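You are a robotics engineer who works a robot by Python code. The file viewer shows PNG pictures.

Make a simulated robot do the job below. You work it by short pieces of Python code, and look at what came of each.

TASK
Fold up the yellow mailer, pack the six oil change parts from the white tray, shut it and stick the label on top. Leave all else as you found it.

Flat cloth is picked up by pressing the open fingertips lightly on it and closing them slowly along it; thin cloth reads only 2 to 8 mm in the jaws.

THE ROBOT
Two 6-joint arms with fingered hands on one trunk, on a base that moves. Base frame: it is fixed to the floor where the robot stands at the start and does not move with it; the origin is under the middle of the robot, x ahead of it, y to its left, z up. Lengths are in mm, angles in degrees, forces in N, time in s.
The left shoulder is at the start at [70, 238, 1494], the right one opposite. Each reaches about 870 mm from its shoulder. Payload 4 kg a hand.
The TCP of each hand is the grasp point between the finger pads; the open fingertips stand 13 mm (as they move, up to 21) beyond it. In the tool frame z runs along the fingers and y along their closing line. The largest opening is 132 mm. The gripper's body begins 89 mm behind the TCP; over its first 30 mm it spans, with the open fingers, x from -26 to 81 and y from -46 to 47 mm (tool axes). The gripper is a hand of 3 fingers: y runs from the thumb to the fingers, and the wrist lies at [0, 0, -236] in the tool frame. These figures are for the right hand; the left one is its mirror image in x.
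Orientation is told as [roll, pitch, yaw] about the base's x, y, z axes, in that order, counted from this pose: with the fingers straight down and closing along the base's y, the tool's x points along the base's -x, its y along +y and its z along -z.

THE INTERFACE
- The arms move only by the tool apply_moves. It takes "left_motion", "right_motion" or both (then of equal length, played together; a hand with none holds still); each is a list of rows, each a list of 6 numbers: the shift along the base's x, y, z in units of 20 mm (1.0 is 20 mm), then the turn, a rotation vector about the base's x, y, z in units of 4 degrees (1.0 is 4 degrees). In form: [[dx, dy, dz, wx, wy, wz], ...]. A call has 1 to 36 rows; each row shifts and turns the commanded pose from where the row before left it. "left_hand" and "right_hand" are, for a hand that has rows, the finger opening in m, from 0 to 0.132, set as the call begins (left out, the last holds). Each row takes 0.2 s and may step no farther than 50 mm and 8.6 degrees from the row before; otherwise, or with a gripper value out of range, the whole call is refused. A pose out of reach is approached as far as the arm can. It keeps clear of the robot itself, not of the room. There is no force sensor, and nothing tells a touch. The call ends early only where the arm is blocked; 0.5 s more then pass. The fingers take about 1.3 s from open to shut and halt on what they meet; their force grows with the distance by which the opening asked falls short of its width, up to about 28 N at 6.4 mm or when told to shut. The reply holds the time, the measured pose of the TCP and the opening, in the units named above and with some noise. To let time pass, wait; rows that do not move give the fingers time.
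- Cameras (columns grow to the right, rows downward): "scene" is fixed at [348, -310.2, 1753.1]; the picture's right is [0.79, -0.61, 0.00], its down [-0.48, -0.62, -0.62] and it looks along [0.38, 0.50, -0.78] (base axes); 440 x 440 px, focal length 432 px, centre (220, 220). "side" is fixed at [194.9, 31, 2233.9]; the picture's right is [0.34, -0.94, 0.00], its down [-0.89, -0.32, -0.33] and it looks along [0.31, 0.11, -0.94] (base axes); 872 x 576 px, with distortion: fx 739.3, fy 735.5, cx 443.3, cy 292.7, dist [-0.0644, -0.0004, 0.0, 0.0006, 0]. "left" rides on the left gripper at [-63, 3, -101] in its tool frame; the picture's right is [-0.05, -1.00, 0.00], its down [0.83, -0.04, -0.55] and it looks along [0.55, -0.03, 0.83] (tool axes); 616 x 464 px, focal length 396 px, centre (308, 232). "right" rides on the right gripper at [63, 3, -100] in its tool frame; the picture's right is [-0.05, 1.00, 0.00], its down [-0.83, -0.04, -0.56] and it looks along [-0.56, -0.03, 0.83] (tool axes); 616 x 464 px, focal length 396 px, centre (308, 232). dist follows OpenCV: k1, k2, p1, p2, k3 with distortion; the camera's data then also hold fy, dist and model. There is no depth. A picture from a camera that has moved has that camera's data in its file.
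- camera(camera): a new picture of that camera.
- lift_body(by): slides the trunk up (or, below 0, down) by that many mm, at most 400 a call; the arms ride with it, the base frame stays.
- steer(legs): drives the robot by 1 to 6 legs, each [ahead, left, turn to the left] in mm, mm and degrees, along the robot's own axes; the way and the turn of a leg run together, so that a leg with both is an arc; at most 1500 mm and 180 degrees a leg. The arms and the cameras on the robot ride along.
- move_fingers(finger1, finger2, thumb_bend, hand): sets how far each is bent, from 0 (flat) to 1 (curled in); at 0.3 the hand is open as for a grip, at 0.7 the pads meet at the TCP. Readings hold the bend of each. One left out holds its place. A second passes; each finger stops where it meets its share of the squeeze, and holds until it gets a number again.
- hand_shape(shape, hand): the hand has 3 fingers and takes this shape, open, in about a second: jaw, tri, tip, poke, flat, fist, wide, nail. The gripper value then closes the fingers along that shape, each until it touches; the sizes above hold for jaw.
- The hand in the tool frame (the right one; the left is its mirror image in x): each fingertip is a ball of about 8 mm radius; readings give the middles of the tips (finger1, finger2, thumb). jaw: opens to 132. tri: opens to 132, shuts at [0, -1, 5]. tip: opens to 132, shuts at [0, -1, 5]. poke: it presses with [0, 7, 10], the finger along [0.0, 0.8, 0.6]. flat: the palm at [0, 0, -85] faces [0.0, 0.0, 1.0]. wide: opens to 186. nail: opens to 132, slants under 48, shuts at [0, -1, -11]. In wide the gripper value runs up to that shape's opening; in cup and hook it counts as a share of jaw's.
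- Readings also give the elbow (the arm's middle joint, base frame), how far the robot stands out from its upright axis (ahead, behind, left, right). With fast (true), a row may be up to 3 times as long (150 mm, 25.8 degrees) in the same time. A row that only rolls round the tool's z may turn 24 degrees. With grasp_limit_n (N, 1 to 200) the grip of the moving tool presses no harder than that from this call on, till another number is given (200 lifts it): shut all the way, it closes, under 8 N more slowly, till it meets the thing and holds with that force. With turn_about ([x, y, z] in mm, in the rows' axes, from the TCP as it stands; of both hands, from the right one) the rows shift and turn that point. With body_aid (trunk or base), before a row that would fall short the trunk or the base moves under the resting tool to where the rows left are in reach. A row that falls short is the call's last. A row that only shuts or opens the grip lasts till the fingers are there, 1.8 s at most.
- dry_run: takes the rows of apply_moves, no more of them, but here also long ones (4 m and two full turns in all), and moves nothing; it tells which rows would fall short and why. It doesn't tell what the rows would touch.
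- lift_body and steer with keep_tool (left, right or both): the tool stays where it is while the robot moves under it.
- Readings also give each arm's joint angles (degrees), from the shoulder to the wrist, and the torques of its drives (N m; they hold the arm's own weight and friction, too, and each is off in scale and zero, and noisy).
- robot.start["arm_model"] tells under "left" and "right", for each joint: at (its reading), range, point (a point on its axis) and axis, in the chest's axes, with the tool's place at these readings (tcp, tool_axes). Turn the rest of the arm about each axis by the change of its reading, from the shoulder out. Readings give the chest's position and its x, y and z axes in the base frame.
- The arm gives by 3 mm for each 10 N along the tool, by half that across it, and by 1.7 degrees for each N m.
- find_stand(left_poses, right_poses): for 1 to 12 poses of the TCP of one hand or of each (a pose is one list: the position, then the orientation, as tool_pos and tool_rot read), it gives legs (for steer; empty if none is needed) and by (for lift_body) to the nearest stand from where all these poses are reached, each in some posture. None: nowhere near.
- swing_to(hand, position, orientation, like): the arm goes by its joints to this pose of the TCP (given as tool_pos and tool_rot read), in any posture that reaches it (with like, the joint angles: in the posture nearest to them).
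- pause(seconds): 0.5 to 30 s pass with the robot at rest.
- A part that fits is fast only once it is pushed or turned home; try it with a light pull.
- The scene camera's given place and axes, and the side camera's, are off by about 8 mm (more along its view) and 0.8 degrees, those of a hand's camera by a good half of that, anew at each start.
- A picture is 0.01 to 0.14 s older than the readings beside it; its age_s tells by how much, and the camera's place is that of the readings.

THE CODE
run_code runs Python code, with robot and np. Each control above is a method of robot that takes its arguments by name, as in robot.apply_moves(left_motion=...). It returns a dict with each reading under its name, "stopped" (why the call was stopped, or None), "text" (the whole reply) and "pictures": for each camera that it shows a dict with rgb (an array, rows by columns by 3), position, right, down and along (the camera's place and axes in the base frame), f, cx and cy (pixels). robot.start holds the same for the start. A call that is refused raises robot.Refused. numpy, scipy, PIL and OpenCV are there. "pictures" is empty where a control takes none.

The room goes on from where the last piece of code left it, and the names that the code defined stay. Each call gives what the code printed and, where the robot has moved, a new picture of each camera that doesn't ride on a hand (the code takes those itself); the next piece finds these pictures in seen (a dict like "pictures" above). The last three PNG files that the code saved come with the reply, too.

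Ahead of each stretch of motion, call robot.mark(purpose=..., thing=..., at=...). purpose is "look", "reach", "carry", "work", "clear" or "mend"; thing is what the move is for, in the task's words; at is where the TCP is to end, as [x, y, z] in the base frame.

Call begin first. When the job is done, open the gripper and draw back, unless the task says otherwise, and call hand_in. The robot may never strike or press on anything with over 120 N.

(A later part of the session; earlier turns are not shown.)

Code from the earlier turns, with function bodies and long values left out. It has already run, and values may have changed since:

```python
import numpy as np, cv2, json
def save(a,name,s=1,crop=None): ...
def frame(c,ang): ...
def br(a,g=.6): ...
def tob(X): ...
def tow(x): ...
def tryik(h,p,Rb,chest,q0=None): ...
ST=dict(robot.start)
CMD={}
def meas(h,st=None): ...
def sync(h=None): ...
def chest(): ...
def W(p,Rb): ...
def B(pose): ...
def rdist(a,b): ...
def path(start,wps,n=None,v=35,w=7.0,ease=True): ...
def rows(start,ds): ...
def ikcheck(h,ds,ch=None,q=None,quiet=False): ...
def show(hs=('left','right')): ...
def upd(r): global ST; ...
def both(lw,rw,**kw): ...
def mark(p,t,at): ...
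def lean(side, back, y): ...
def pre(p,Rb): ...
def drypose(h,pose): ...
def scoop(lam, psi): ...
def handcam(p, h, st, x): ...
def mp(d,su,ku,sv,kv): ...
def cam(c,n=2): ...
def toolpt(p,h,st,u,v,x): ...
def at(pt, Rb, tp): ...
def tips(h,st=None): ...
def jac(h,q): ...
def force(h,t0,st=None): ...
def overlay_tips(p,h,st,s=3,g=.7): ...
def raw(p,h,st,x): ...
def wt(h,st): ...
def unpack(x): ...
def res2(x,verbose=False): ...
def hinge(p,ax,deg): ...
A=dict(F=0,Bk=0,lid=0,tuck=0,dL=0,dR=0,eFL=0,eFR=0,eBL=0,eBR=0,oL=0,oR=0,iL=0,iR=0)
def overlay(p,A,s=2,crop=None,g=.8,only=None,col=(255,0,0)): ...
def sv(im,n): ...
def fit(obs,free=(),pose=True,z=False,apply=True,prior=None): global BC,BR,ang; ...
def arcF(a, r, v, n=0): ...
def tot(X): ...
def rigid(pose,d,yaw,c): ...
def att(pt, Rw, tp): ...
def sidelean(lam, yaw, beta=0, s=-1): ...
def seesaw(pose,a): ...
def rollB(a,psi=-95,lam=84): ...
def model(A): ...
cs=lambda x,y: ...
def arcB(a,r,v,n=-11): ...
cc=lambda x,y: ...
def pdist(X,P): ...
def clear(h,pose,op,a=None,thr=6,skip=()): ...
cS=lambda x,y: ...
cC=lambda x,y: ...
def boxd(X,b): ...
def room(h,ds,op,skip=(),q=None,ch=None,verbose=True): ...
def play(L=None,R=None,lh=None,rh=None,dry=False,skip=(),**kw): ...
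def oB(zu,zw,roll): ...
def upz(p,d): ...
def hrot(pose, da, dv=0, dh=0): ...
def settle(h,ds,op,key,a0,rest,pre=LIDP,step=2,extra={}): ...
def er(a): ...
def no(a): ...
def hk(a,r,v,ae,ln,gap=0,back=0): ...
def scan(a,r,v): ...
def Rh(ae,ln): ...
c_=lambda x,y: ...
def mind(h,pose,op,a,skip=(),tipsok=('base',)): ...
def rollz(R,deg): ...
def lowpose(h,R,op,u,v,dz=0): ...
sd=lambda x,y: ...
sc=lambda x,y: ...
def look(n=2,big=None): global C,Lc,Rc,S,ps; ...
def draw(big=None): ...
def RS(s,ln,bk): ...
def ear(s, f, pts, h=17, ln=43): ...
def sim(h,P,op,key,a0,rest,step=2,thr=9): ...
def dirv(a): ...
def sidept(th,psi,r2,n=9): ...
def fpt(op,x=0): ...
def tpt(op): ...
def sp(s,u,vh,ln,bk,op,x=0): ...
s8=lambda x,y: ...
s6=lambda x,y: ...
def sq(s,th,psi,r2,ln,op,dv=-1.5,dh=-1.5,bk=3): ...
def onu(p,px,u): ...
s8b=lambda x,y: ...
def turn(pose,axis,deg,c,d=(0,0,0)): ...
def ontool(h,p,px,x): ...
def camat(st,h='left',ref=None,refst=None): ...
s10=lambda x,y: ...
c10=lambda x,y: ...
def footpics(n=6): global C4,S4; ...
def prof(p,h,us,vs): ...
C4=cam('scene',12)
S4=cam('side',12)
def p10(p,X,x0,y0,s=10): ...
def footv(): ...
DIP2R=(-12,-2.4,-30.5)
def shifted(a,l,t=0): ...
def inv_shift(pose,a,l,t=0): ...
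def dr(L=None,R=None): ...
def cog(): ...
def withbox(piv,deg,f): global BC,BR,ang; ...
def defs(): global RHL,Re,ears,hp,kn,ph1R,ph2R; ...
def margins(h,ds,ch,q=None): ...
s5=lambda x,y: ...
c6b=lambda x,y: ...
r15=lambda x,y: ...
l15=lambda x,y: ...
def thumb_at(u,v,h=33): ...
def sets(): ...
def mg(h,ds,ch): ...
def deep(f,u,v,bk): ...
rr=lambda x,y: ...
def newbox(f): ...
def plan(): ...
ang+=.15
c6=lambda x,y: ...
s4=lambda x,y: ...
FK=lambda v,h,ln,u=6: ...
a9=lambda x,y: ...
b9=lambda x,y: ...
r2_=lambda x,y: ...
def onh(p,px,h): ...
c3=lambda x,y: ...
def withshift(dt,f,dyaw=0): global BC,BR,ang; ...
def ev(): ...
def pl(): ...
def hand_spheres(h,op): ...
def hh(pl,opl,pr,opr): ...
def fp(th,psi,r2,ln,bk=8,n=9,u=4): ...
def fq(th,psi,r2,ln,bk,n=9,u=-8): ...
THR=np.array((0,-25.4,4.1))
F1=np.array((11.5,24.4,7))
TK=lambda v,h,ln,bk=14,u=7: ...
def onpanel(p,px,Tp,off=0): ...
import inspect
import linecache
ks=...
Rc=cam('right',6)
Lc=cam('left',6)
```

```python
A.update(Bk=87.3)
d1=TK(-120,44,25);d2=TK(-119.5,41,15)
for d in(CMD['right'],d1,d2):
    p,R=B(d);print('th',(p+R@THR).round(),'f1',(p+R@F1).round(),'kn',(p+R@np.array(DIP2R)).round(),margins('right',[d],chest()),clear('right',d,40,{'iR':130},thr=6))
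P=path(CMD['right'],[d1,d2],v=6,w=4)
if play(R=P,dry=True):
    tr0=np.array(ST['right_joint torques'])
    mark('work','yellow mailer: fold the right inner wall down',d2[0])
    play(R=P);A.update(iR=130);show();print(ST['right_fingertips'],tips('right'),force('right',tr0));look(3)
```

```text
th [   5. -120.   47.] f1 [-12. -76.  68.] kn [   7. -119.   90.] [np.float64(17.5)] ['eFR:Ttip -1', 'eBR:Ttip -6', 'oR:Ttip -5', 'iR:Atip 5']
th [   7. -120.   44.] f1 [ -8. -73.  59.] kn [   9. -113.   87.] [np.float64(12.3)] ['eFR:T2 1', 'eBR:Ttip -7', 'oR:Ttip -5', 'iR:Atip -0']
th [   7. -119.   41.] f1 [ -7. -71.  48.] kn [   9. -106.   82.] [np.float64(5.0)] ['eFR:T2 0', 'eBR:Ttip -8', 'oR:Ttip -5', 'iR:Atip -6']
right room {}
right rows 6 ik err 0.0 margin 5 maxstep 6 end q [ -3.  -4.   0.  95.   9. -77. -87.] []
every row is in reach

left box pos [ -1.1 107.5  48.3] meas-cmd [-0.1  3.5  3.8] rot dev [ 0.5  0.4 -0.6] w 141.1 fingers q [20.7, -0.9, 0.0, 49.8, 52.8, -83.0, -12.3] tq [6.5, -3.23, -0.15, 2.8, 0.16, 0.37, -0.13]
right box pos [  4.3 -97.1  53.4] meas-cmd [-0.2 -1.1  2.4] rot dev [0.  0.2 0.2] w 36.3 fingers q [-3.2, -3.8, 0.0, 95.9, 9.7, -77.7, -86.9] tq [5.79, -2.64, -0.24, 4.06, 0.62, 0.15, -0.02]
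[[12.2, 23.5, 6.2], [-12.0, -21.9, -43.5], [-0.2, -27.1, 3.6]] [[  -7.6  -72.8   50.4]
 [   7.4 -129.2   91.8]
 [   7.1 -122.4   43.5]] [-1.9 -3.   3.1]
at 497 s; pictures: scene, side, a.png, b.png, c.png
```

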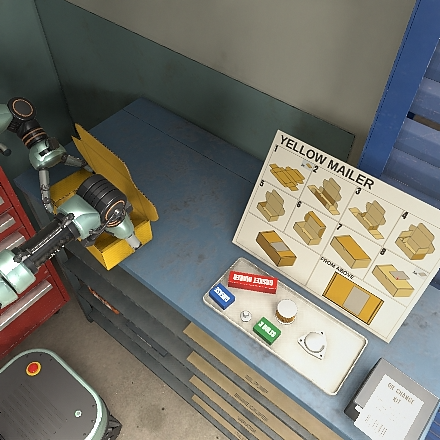

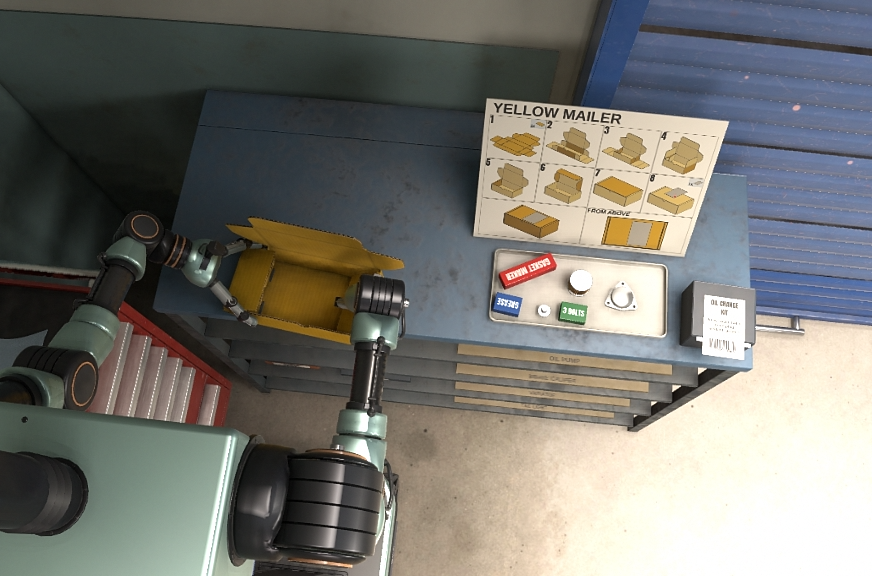

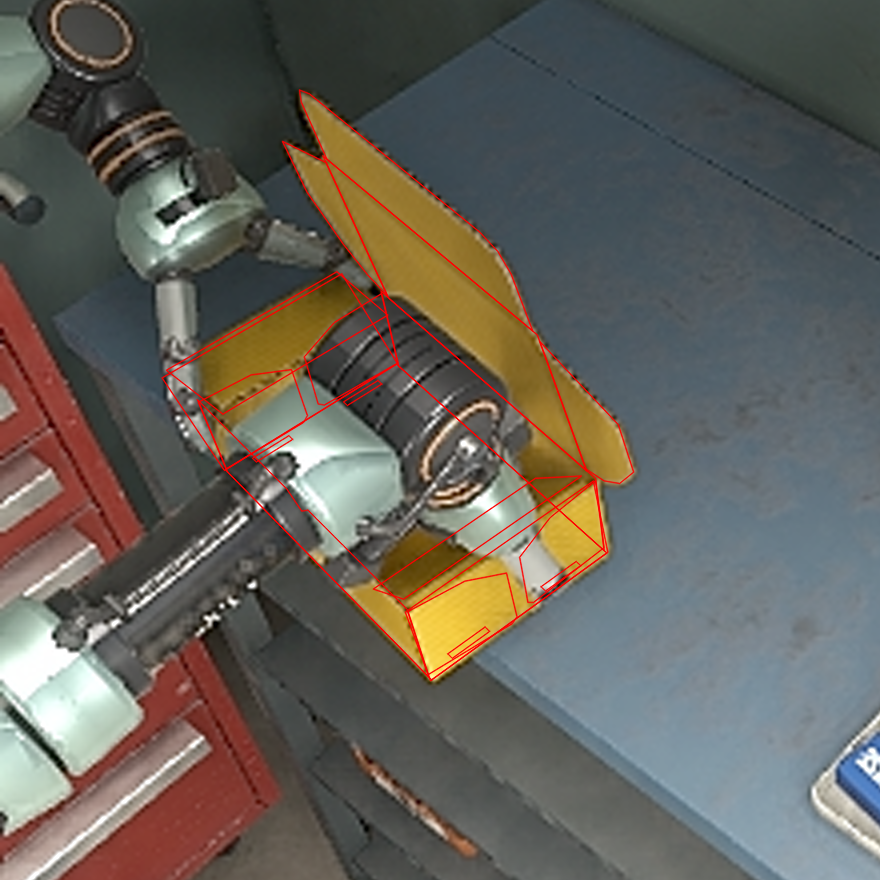

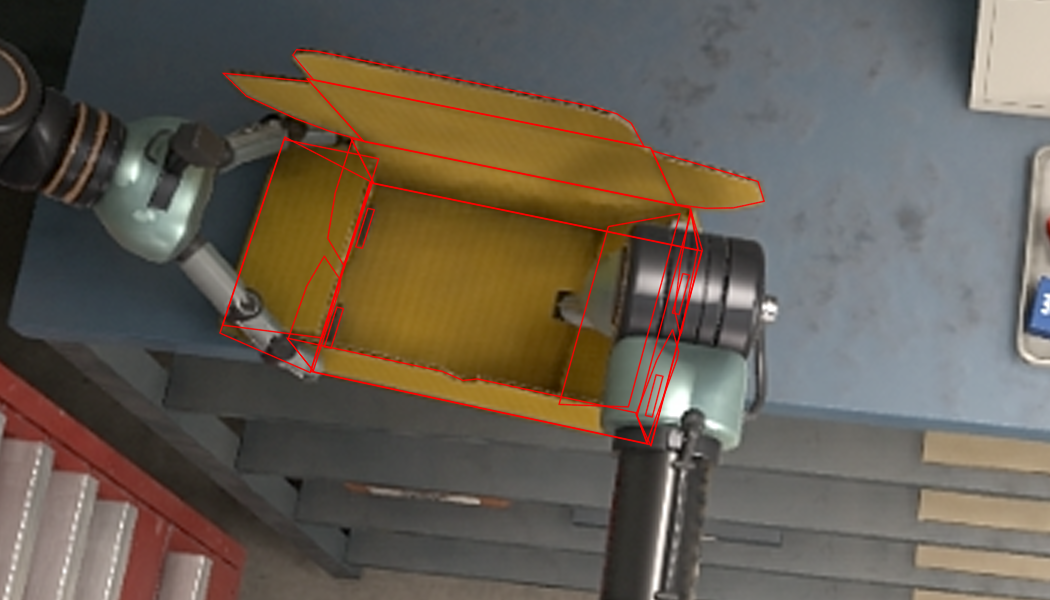

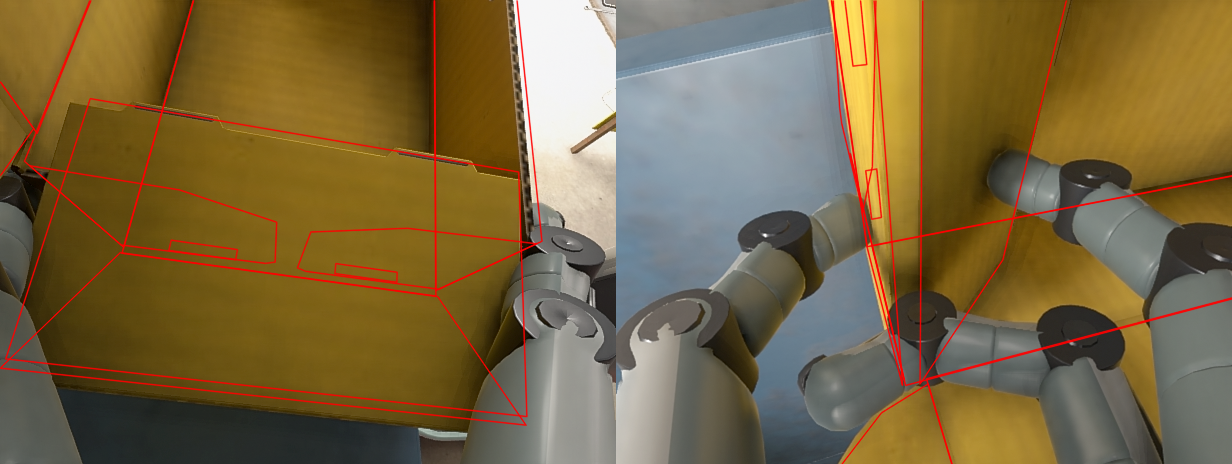

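```python
def rp_(n=4):
    global C4,S4
    look(2);C4=cam('scene',n);S4=cam('side',n)
    save(br(C4['rgb'],.8),'a.png',10,(85,200,175,280))
    save(br(S4['rgb'],.8),'b.png',8,(310,255,420,360))
    sv(np.hstack([overlay(Rc,A,1),br(Rc['rgb'],.8)]),'c.png')
    show(('right',));print(tips('right'),ST['right_bend'],ST['right_fingertips'],force('right',tr0))
    p,R=B(meas('right'));print('knuckle',p+R@np.array(DIP2R))
r=upd(robot.move_fingers(finger1=0.75,hand='right'))
A.update(iR=158);rp_()
```

```text
right box pos [  5.7 -95.9  53. ] meas-cmd [1.2 0.  2. ] rot dev [-0.1  0.2  0.2] w 29.4 fingers q [-3.2, -3.9, 0.0, 95.8, 9.4, -77.6, -86.9] tq [5.72, -2.51, -0.11, 4.39, 0.73, 0.29, -0.05]
[[  -4.9  -79.1   49.5]
 [   8.7 -128.    91.5]
 [   8.4 -121.3   43.1]] [0.65, 1.0, 0.39] [[11.1, 16.1, 5.1], [-12.0, -21.9, -43.5], [-0.2, -27.1, 3.6]] [-2.1 -3.2  2.8]
knuckle [  10.5 -105.9   84. ]
at 498 s; pictures: scene, side, a.png, b.png, c.png
```

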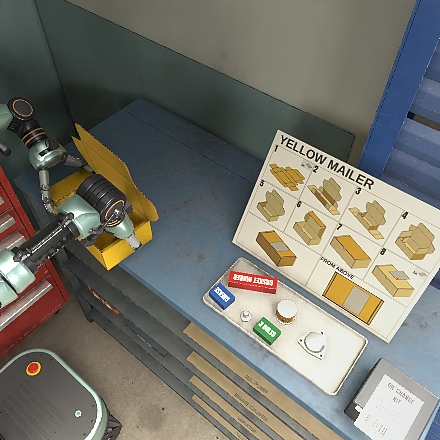

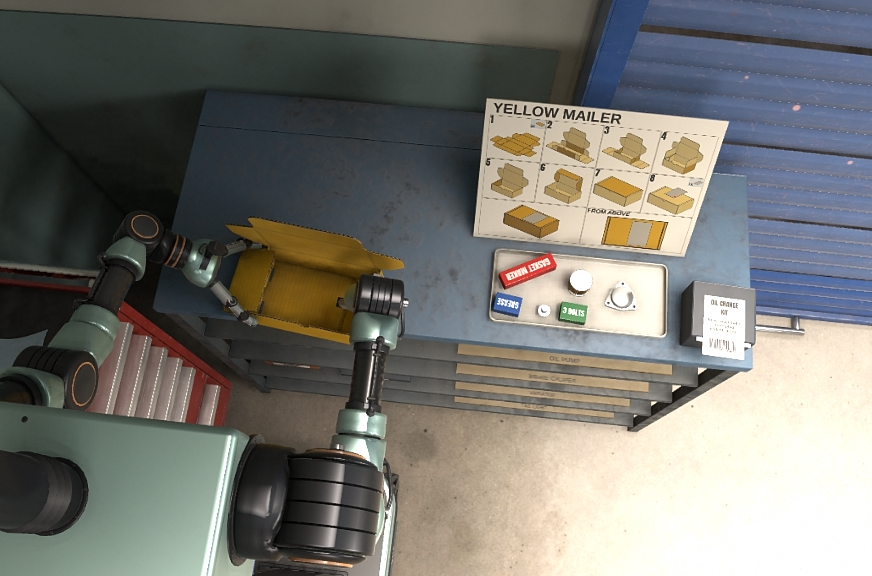

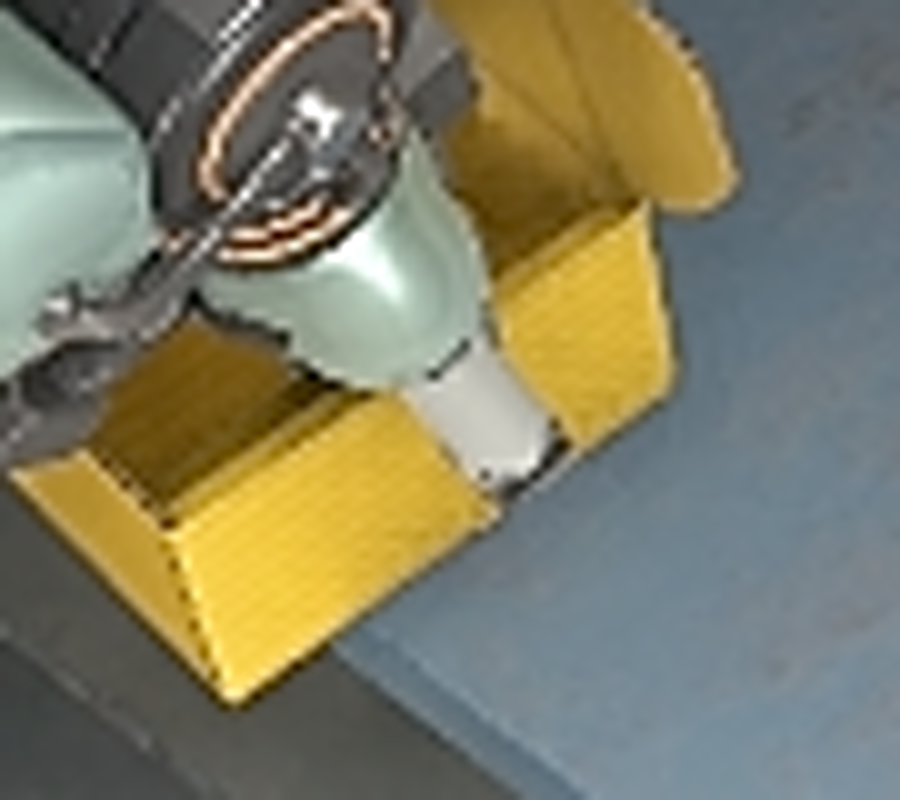

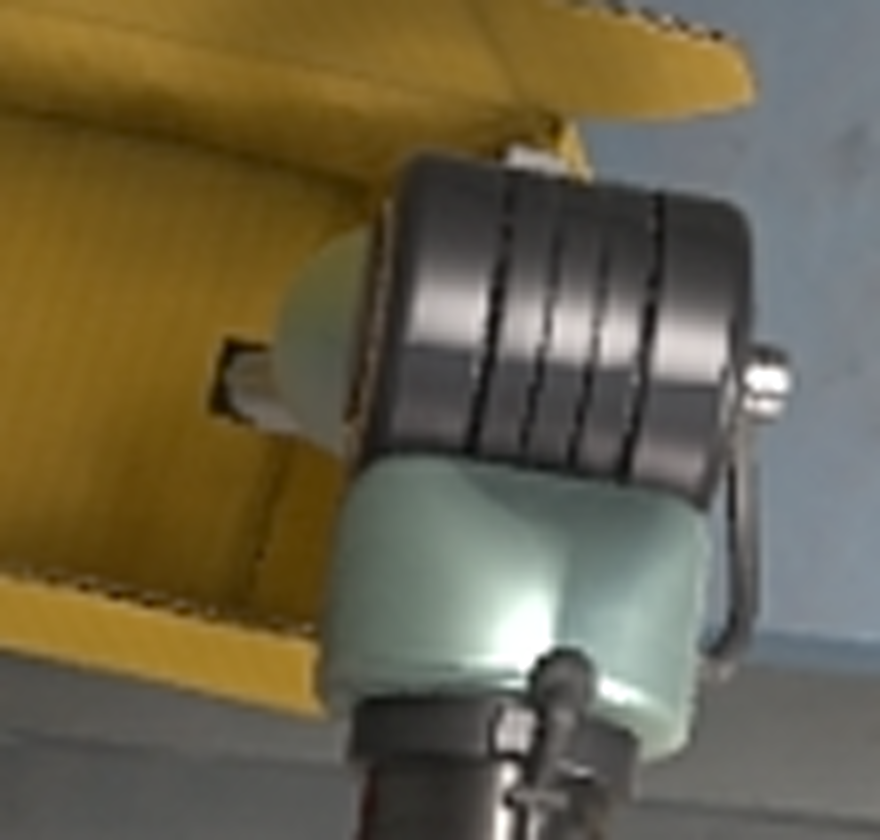

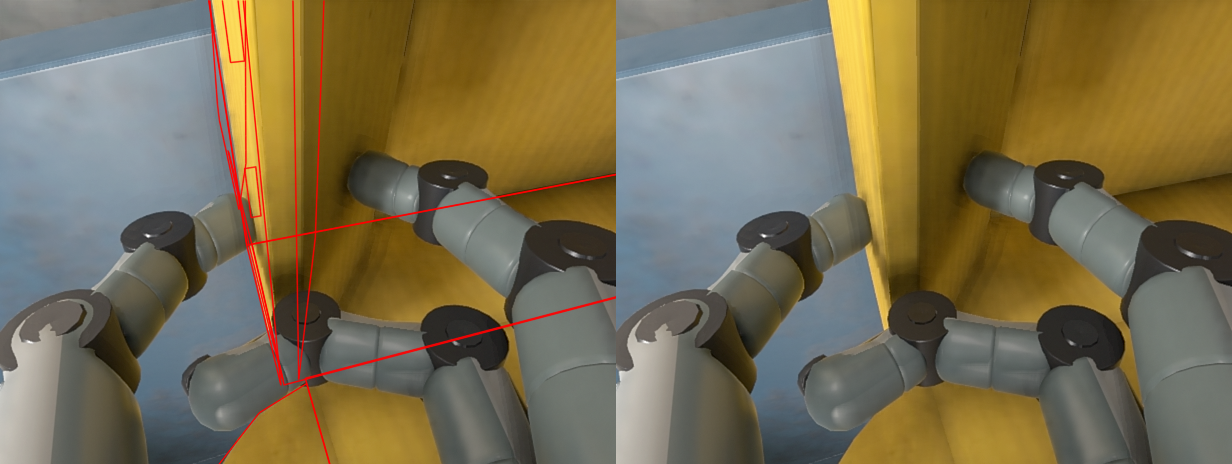

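```python
r=upd(robot.move_fingers(finger1=0.9,hand='right'))
A.update(iR=145);rp_(2)
```

```text
right box pos [  5.7 -95.6  52.9] meas-cmd [1.2 0.3 1.9] rot dev [-0.1  0.2  0.1] w 22.3 fingers q [-3.2, -4.0, 0.0, 95.8, 9.4, -77.6, -86.9] tq [5.82, -2.04, -0.18, 4.71, 0.54, 0.19, -0.08]
[[  -5.7  -87.1   48.6]
 [   8.7 -127.7   91.4]
 [   8.4 -121.    43. ]] [0.7, 1.0, 0.39] [[12.1, 7.9, 3.6], [-12.0, -21.9, -43.5], [-0.2, -27.1, 3.6]] [-1.4 -2.   1.5]
knuckle [  10.5 -105.6   83.9]
at 499 s; pictures: scene, side, a.png, b.png, c.png
```

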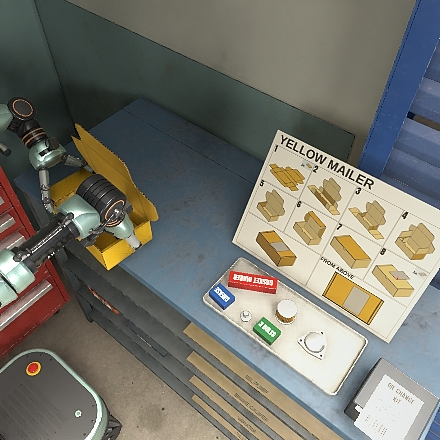

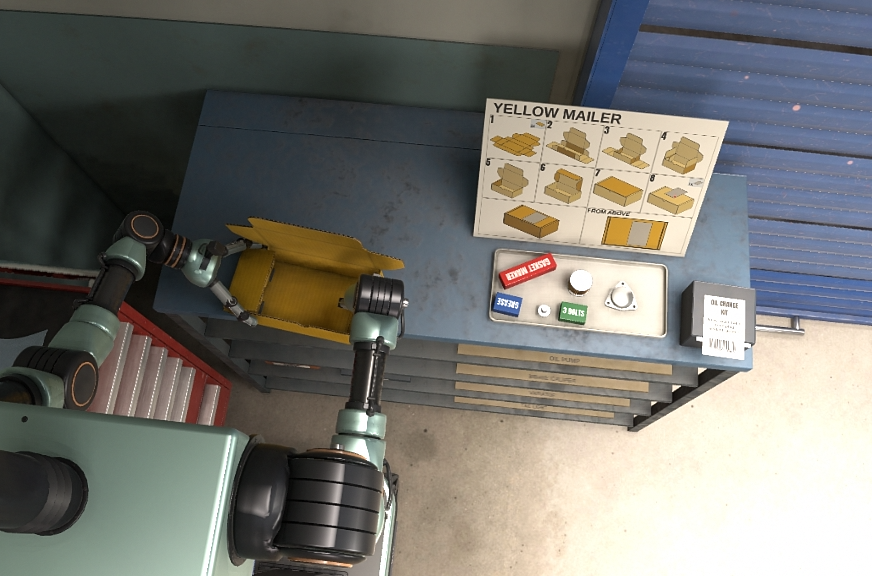

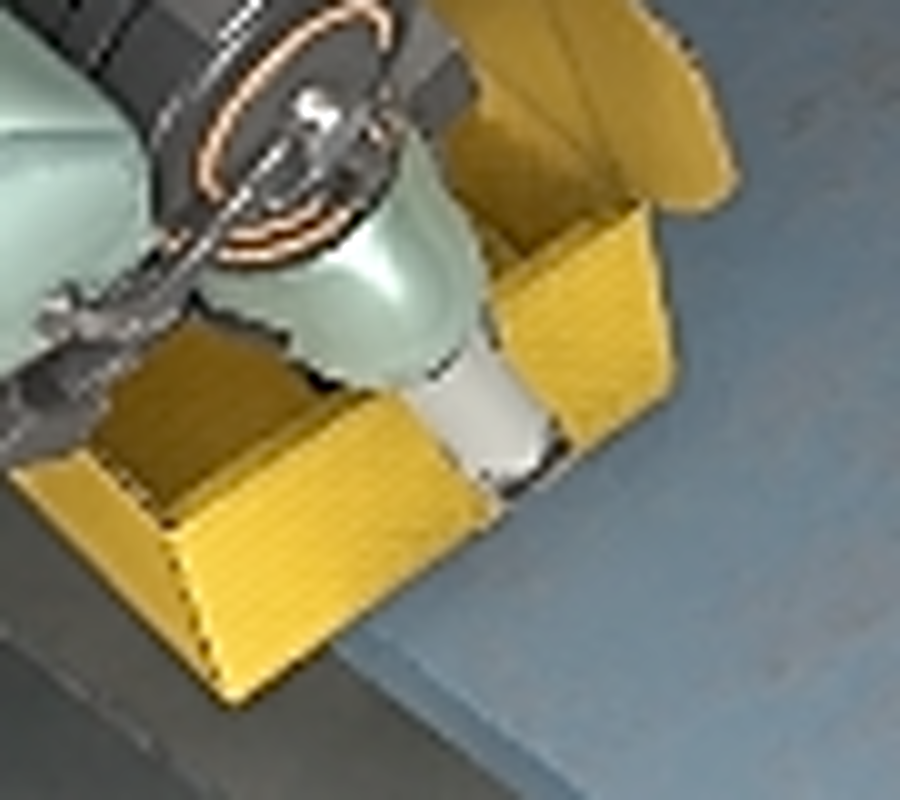

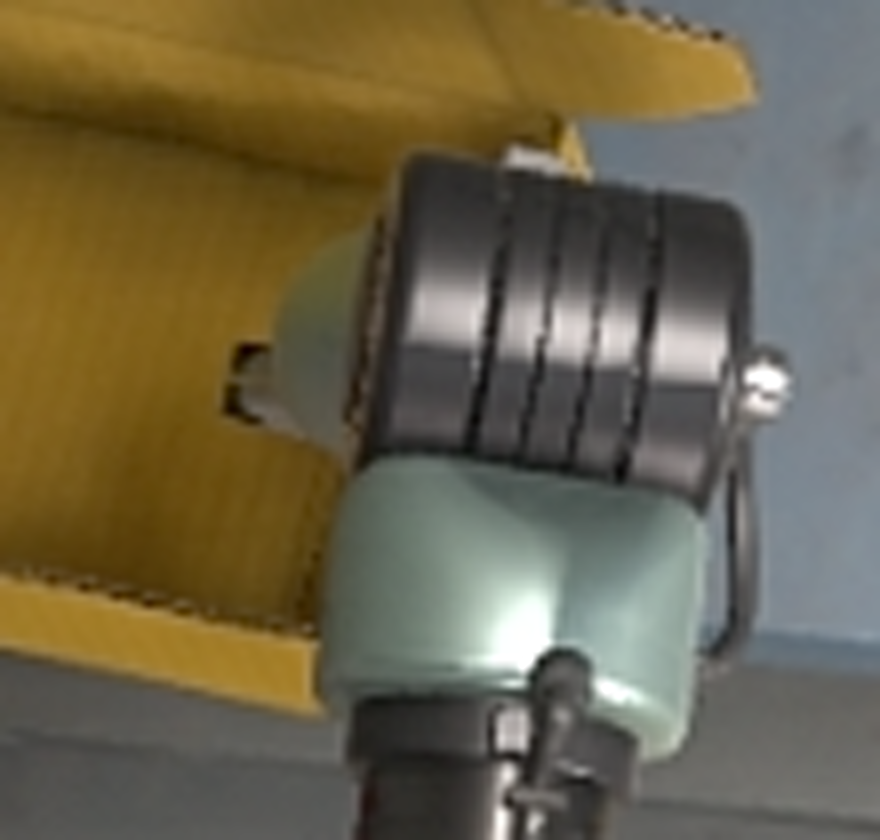

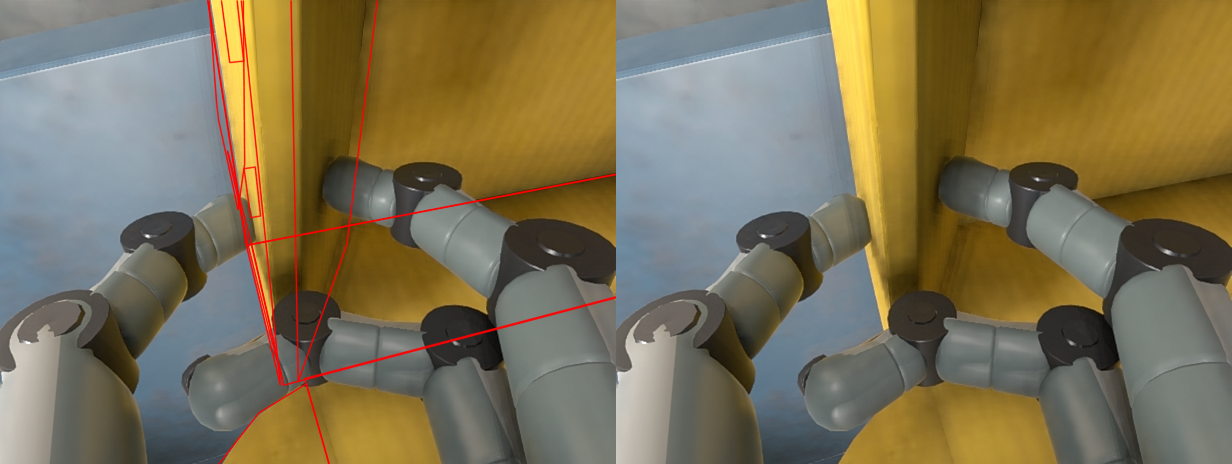

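```python
for i in range(2):
    y0=ST['right_fingertips'][0][1]
    r=upd(robot.move_fingers(finger1=0.9,hand='right'));print(ST['right_fingertips'],tips('right')[0])
    if tips('right')[0][1]<-94.5 or y0-ST['right_fingertips'][0][1]<1.5:break
A.update(iR=175,oR=91.5);rp_(2)
```

```text
[[11.5, 3.8, 1.5], [-12.0, -21.9, -43.5], [-0.2, -27.1, 3.6]] [ -5.2 -91.4  49.6]
[[11.8, 2.4, 0.2], [-12.0, -21.9, -43.5], [-0.2, -27.1, 3.6]] [ -5.6 -93.1  50.4]
right box pos [  5.9 -95.5  52.8] meas-cmd [1.5 0.5 1.8] rot dev [-0.1  0.  -0.1] w 17.3 fingers q [-3.3, -4.1, 0.0, 95.8, 9.3, -77.5, -86.8] tq [5.45, -2.8, -0.2, 4.59, 0.49, 0.12, -0.1]
[[  -5.6  -93.1   50.4]
 [   8.7 -127.6   91.3]
 [   8.6 -120.8   42.9]] [0.73, 1.0, 0.39] [[11.8, 2.4, 0.2], [-12.0, -21.9, -43.5], [-0.2, -27.1, 3.6]] [-1.2 -2.5  2.1]
knuckle [  10.6 -105.4   83.8]
at 501 s; pictures: scene, side, a.png, b.png, c.png
```

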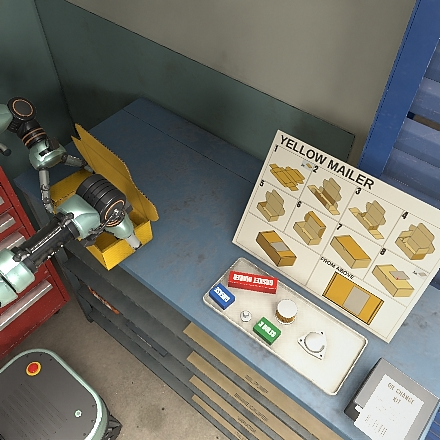

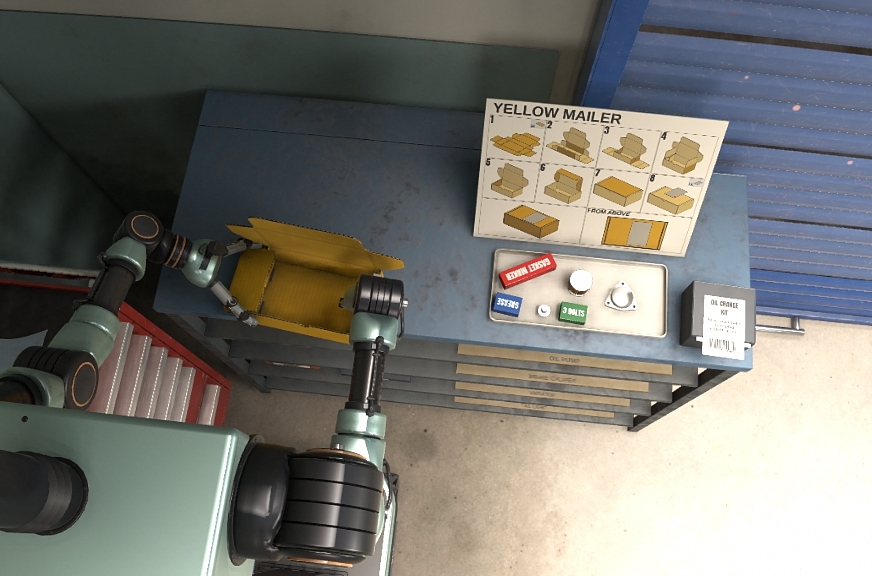

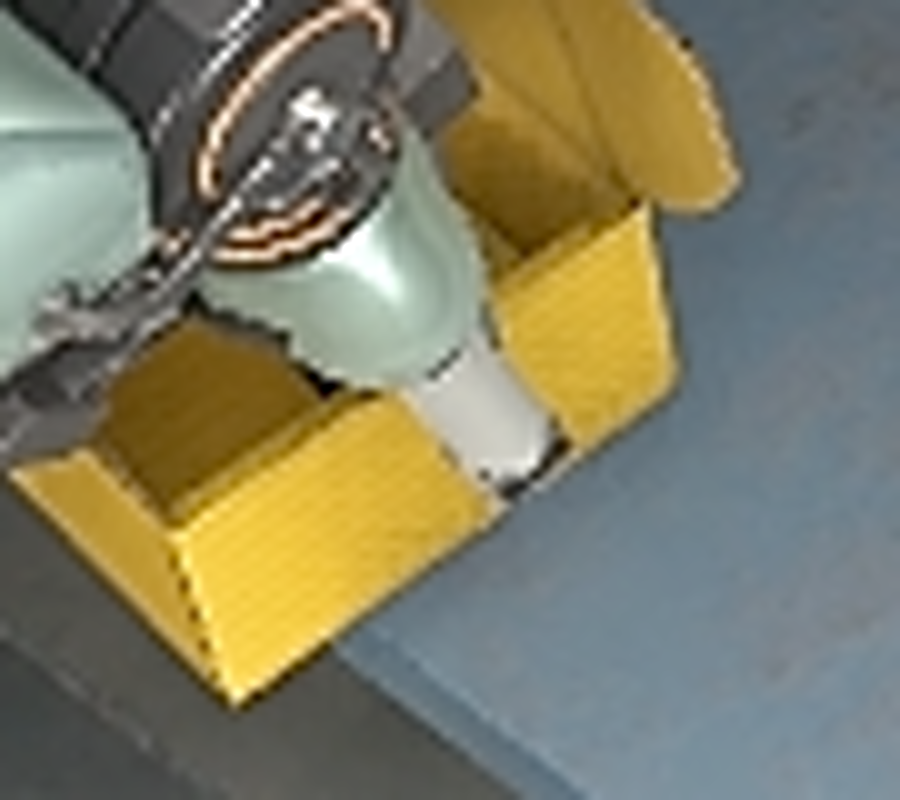

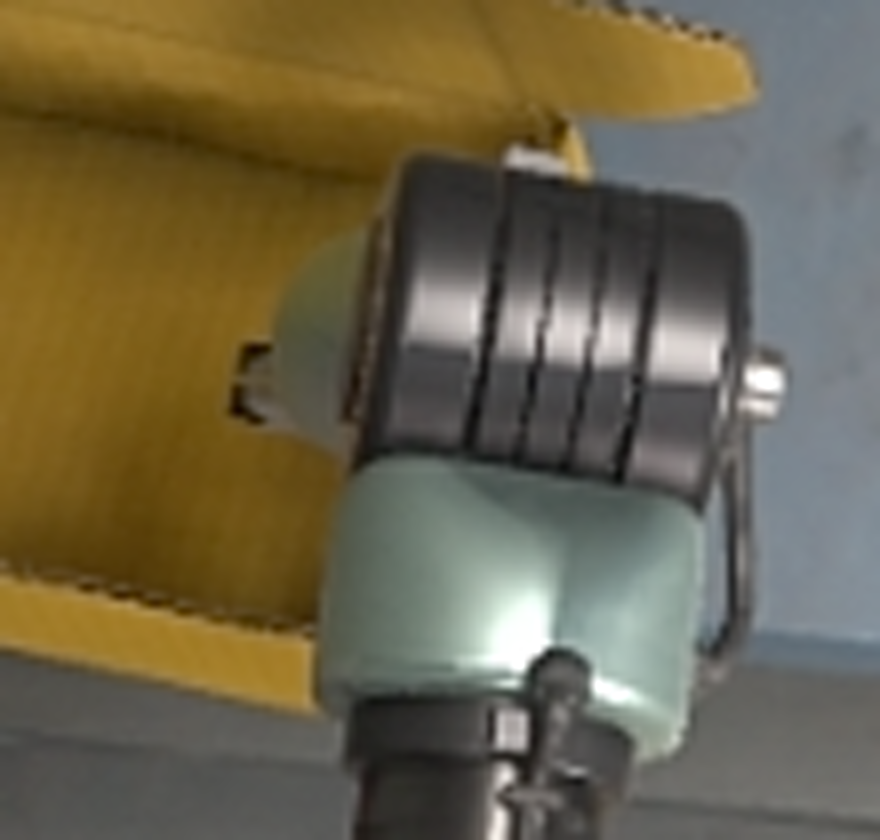

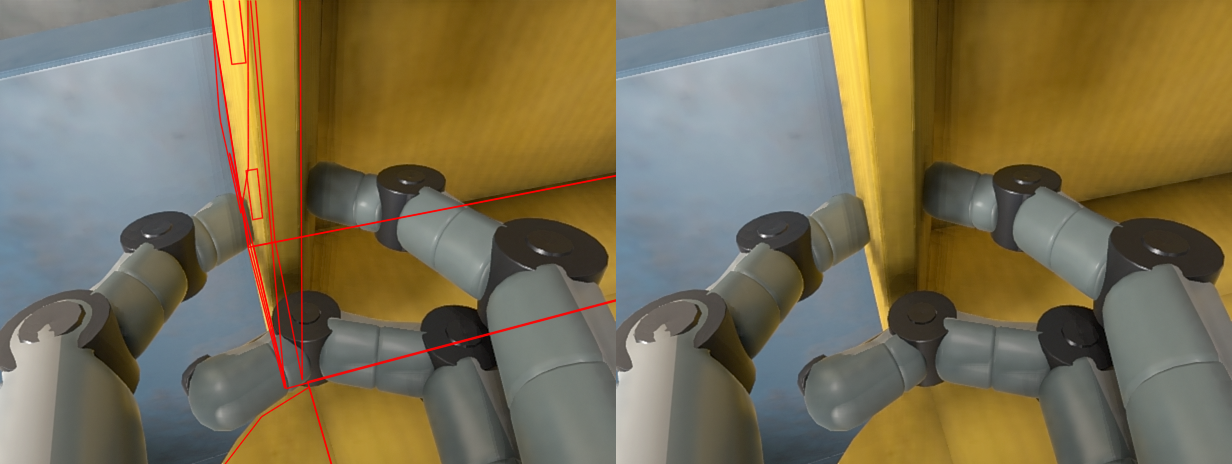

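```python
r=upd(robot.move_fingers(finger1=0.9,thumb_bend=0.605,hand='right'));print(ST['right_fingertips'],tips('right')[0])
rp_(2);save(br(Rc['rgb'],.6),'a.png',5,(230,0,400,240))
```

```text
[[12.4, -4.2, -4.2], [-12.0, -21.9, -43.5], [0.7, -38.4, -0.1]] [  -7.1 -101.2   51.1]
right box pos [  5.7 -96.   51.1] meas-cmd [ 1.2 -0.1  0.1] rot dev [ 0.   0.2 -0.1] w 20.5 fingers q [-3.3, -4.1, 0.0, 95.7, 9.4, -77.3, -86.8] tq [5.67, -0.11, -0.18, 5.66, -0.25, 0.1, -0.06]
[[  -7.1 -101.2   51.1]
 [   8.6 -128.2   89.5]
 [   7.2 -133.2   41.7]] [0.77, 1.0, 0.43] [[12.4, -4.2, -4.2], [-12.0, -21.9, -43.5], [0.7, -38.4, -0.1]] [-0.4  2.2 -1.1]
knuckle [  10.4 -106.1   82.1]
at 502 s; pictures: scene, side, b.png, c.png, a.png
```

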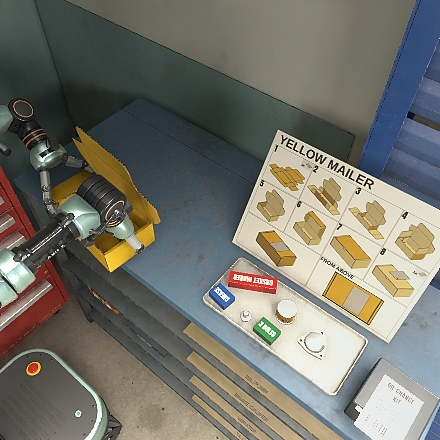

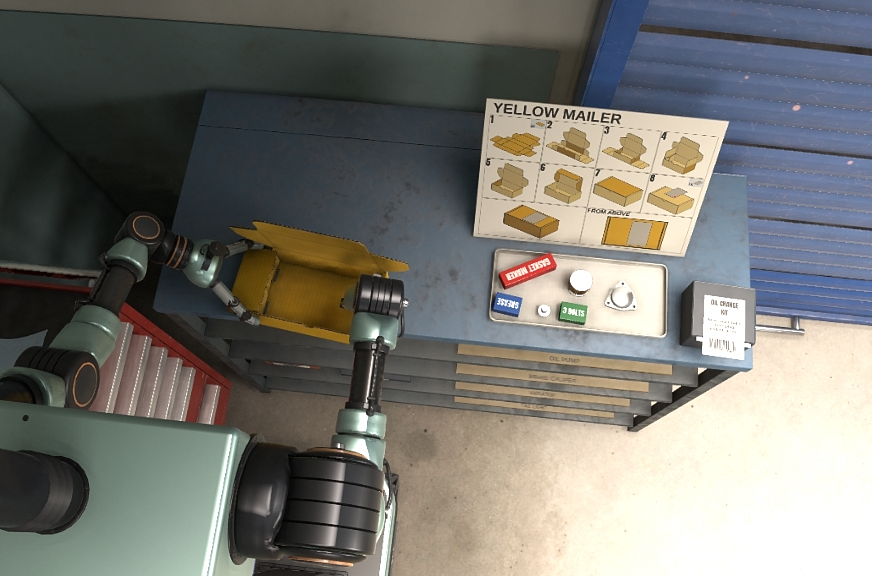

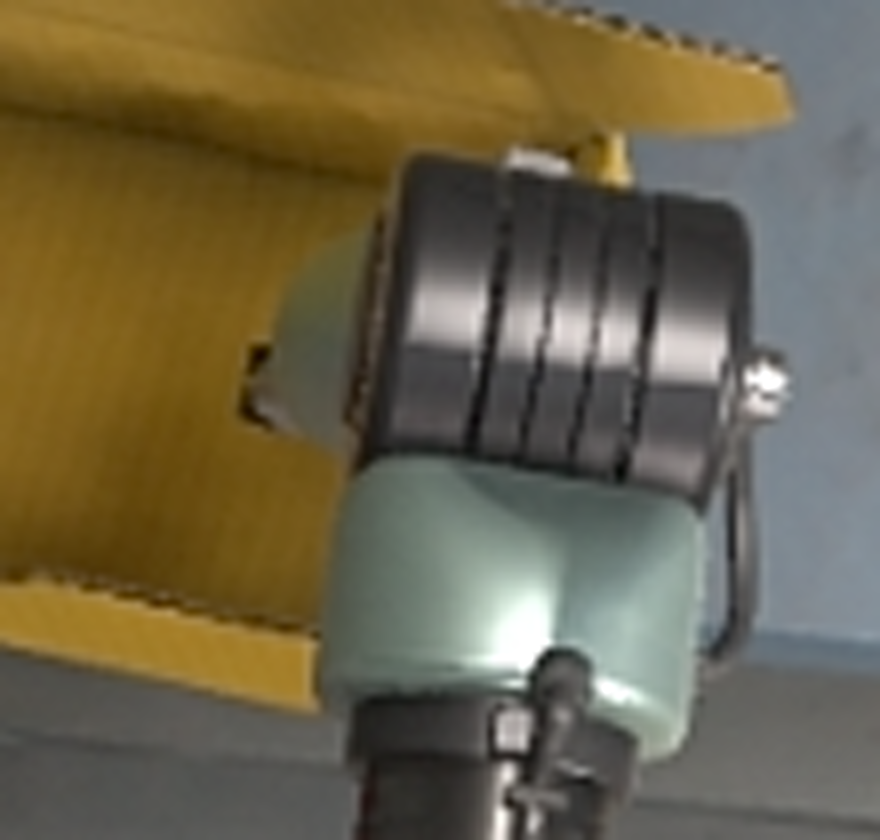

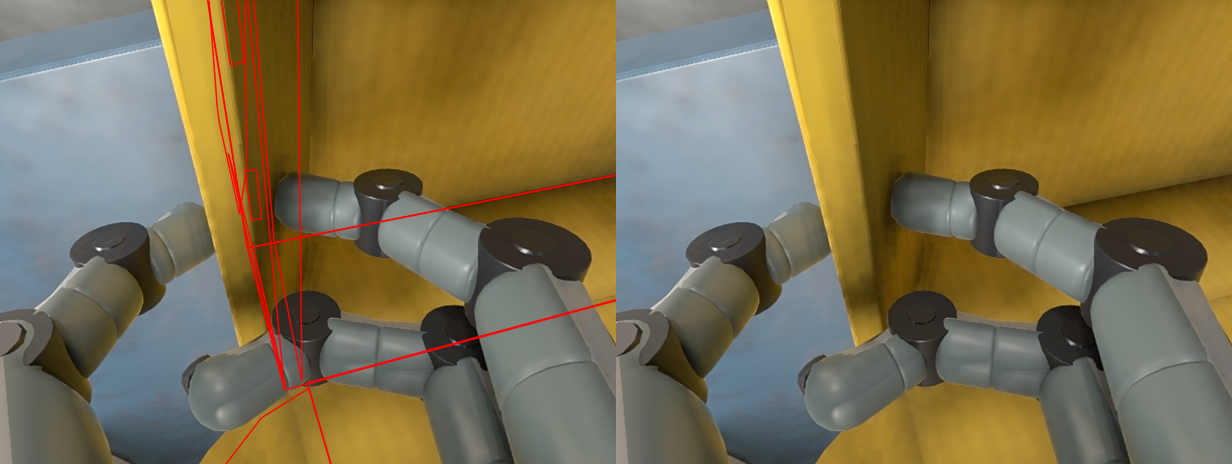

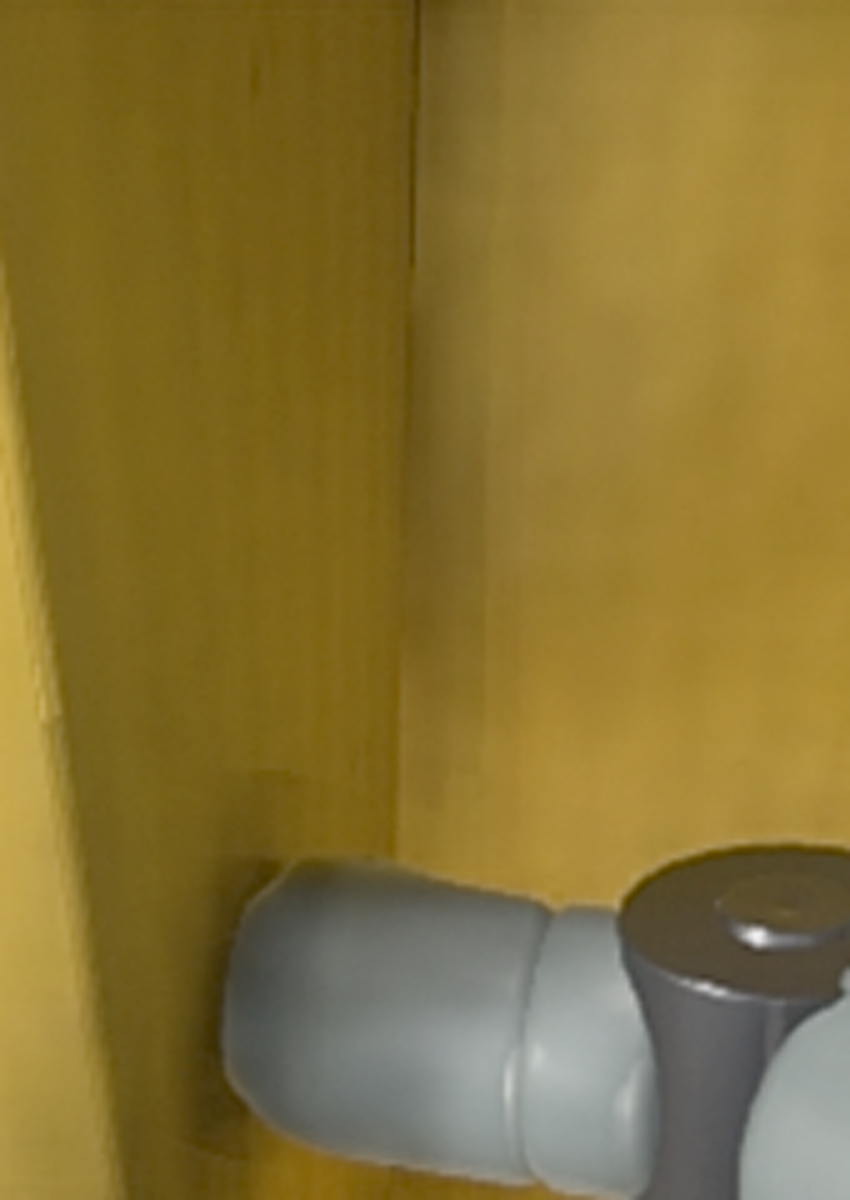

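```python
show();print(tips('left'),ST['left_fingertips']);look(4)
```

```text
left box pos [ -0.8 103.7  48.1] meas-cmd [ 0.2 -0.3  3.6] rot dev [ 0.3  0.3 -0.6] w 138.1 fingers q [20.4, -1.2, 0.0, 50.0, 52.9, -82.7, -12.4] tq [7.44, -0.28, -0.12, 3.78, -0.17, 0.54, -0.07]
right box pos [  5.7 -96.   51.1] meas-cmd [ 1.2 -0.1  0.1] rot dev [ 0.   0.2 -0.1] w 20.5 fingers q [-3.3, -4.1, 0.0, 95.7, 9.4, -77.3, -86.8] tq [5.67, -0.11, -0.18, 5.66, -0.25, 0.1, -0.06]
[[ 79.1 101.4  49.3]
 [ 97.3 126.8  36.1]
 [-74.2  93.9  52. ]] [[-11.9, 79.0, 1.6], [11.4, 100.2, -11.0], [-0.1, -74.0, 5.3]]
at 502 s; pictures: a.png, b.png, c.png
```

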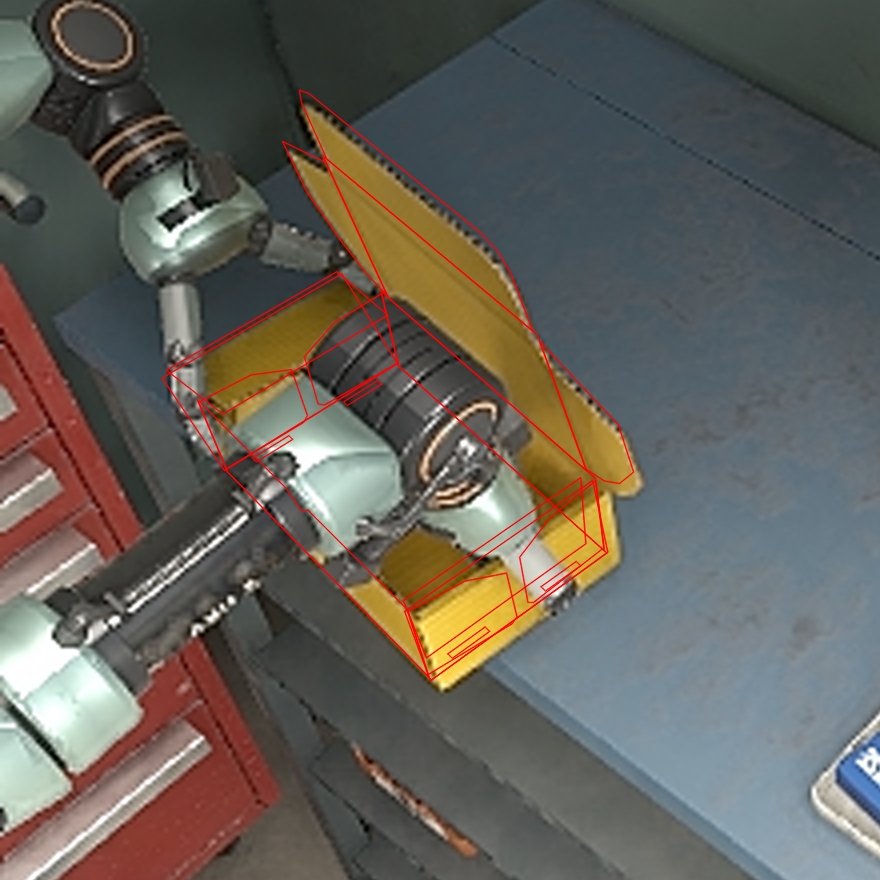

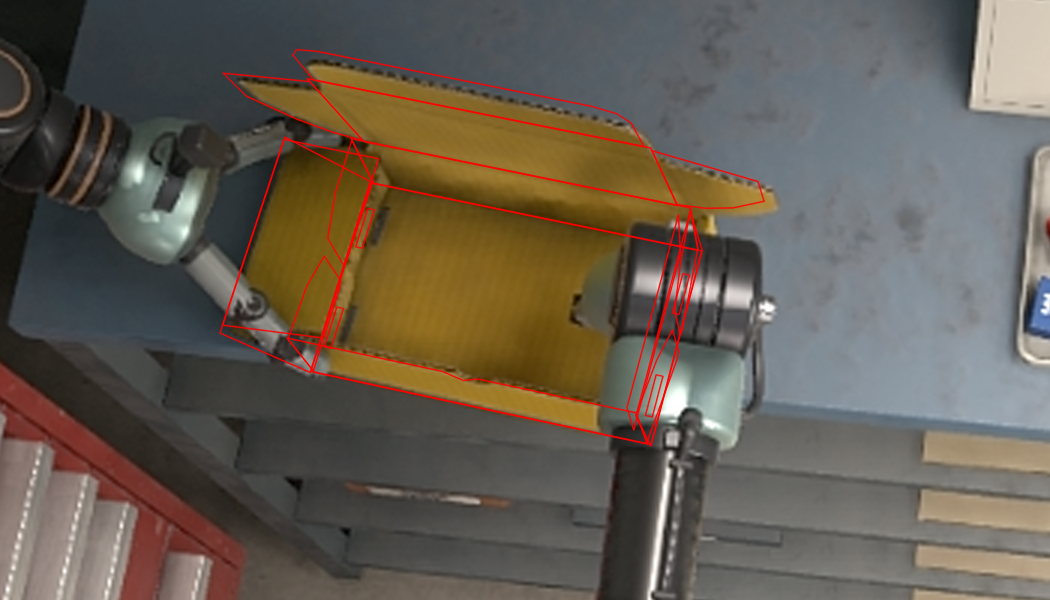

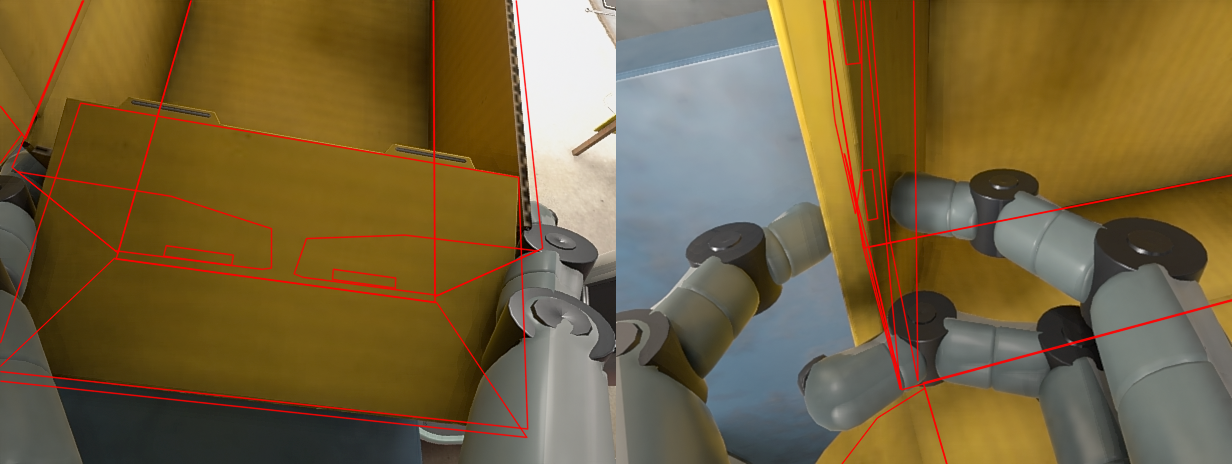

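```python
BC,BR=frame(tow((1.0,-9,0)),ang+0.2);A.update(Bk=88.8,oR=88,iR=168);draw()
print(tips('right'),tips('left'),tob(Rc['position']))
for px in((313,0),(310,100),(309,160)):print('foot',onh(Rc,px,2).round(1))
for px in((222,0),(235,100),(255,240),(181,0),(215,200),(152,0),(170,60)):print('ridge',px,onh(Rc,px,70).round(1))
```

```text
[[  -8.4  -92.1   51.1]
 [   7.1 -119.2   89.5]
 [   5.8 -124.3   41.7]] [[ 78.5 110.1  49.3]
 [ 96.8 135.4  36.1]
 [-74.8 103.1  52. ]] [ -78.3 -109.3  126.8]
foot [-39.5 -73.3   2. ]
foot [ -7.7 -73.9   2. ]
foot [ 18.3 -74.1   2. ]
ridge (222, 0) [ -61.6 -105.    70. ]
ridge (235, 100) [ -47.9 -105.1   70. ]
ridge (255, 240) [ -15.9 -105.    70. ]
ridge (181, 0) [ -62. -110.   70.]
ridge (215, 200) [ -28.8 -111.3   70. ]
ridge (152, 0) [ -62.2 -113.4   70. ]
ridge (170, 60) [ -54.9 -113.    70. ]
at 502 s; pictures: a.png, b.png, c.png
```

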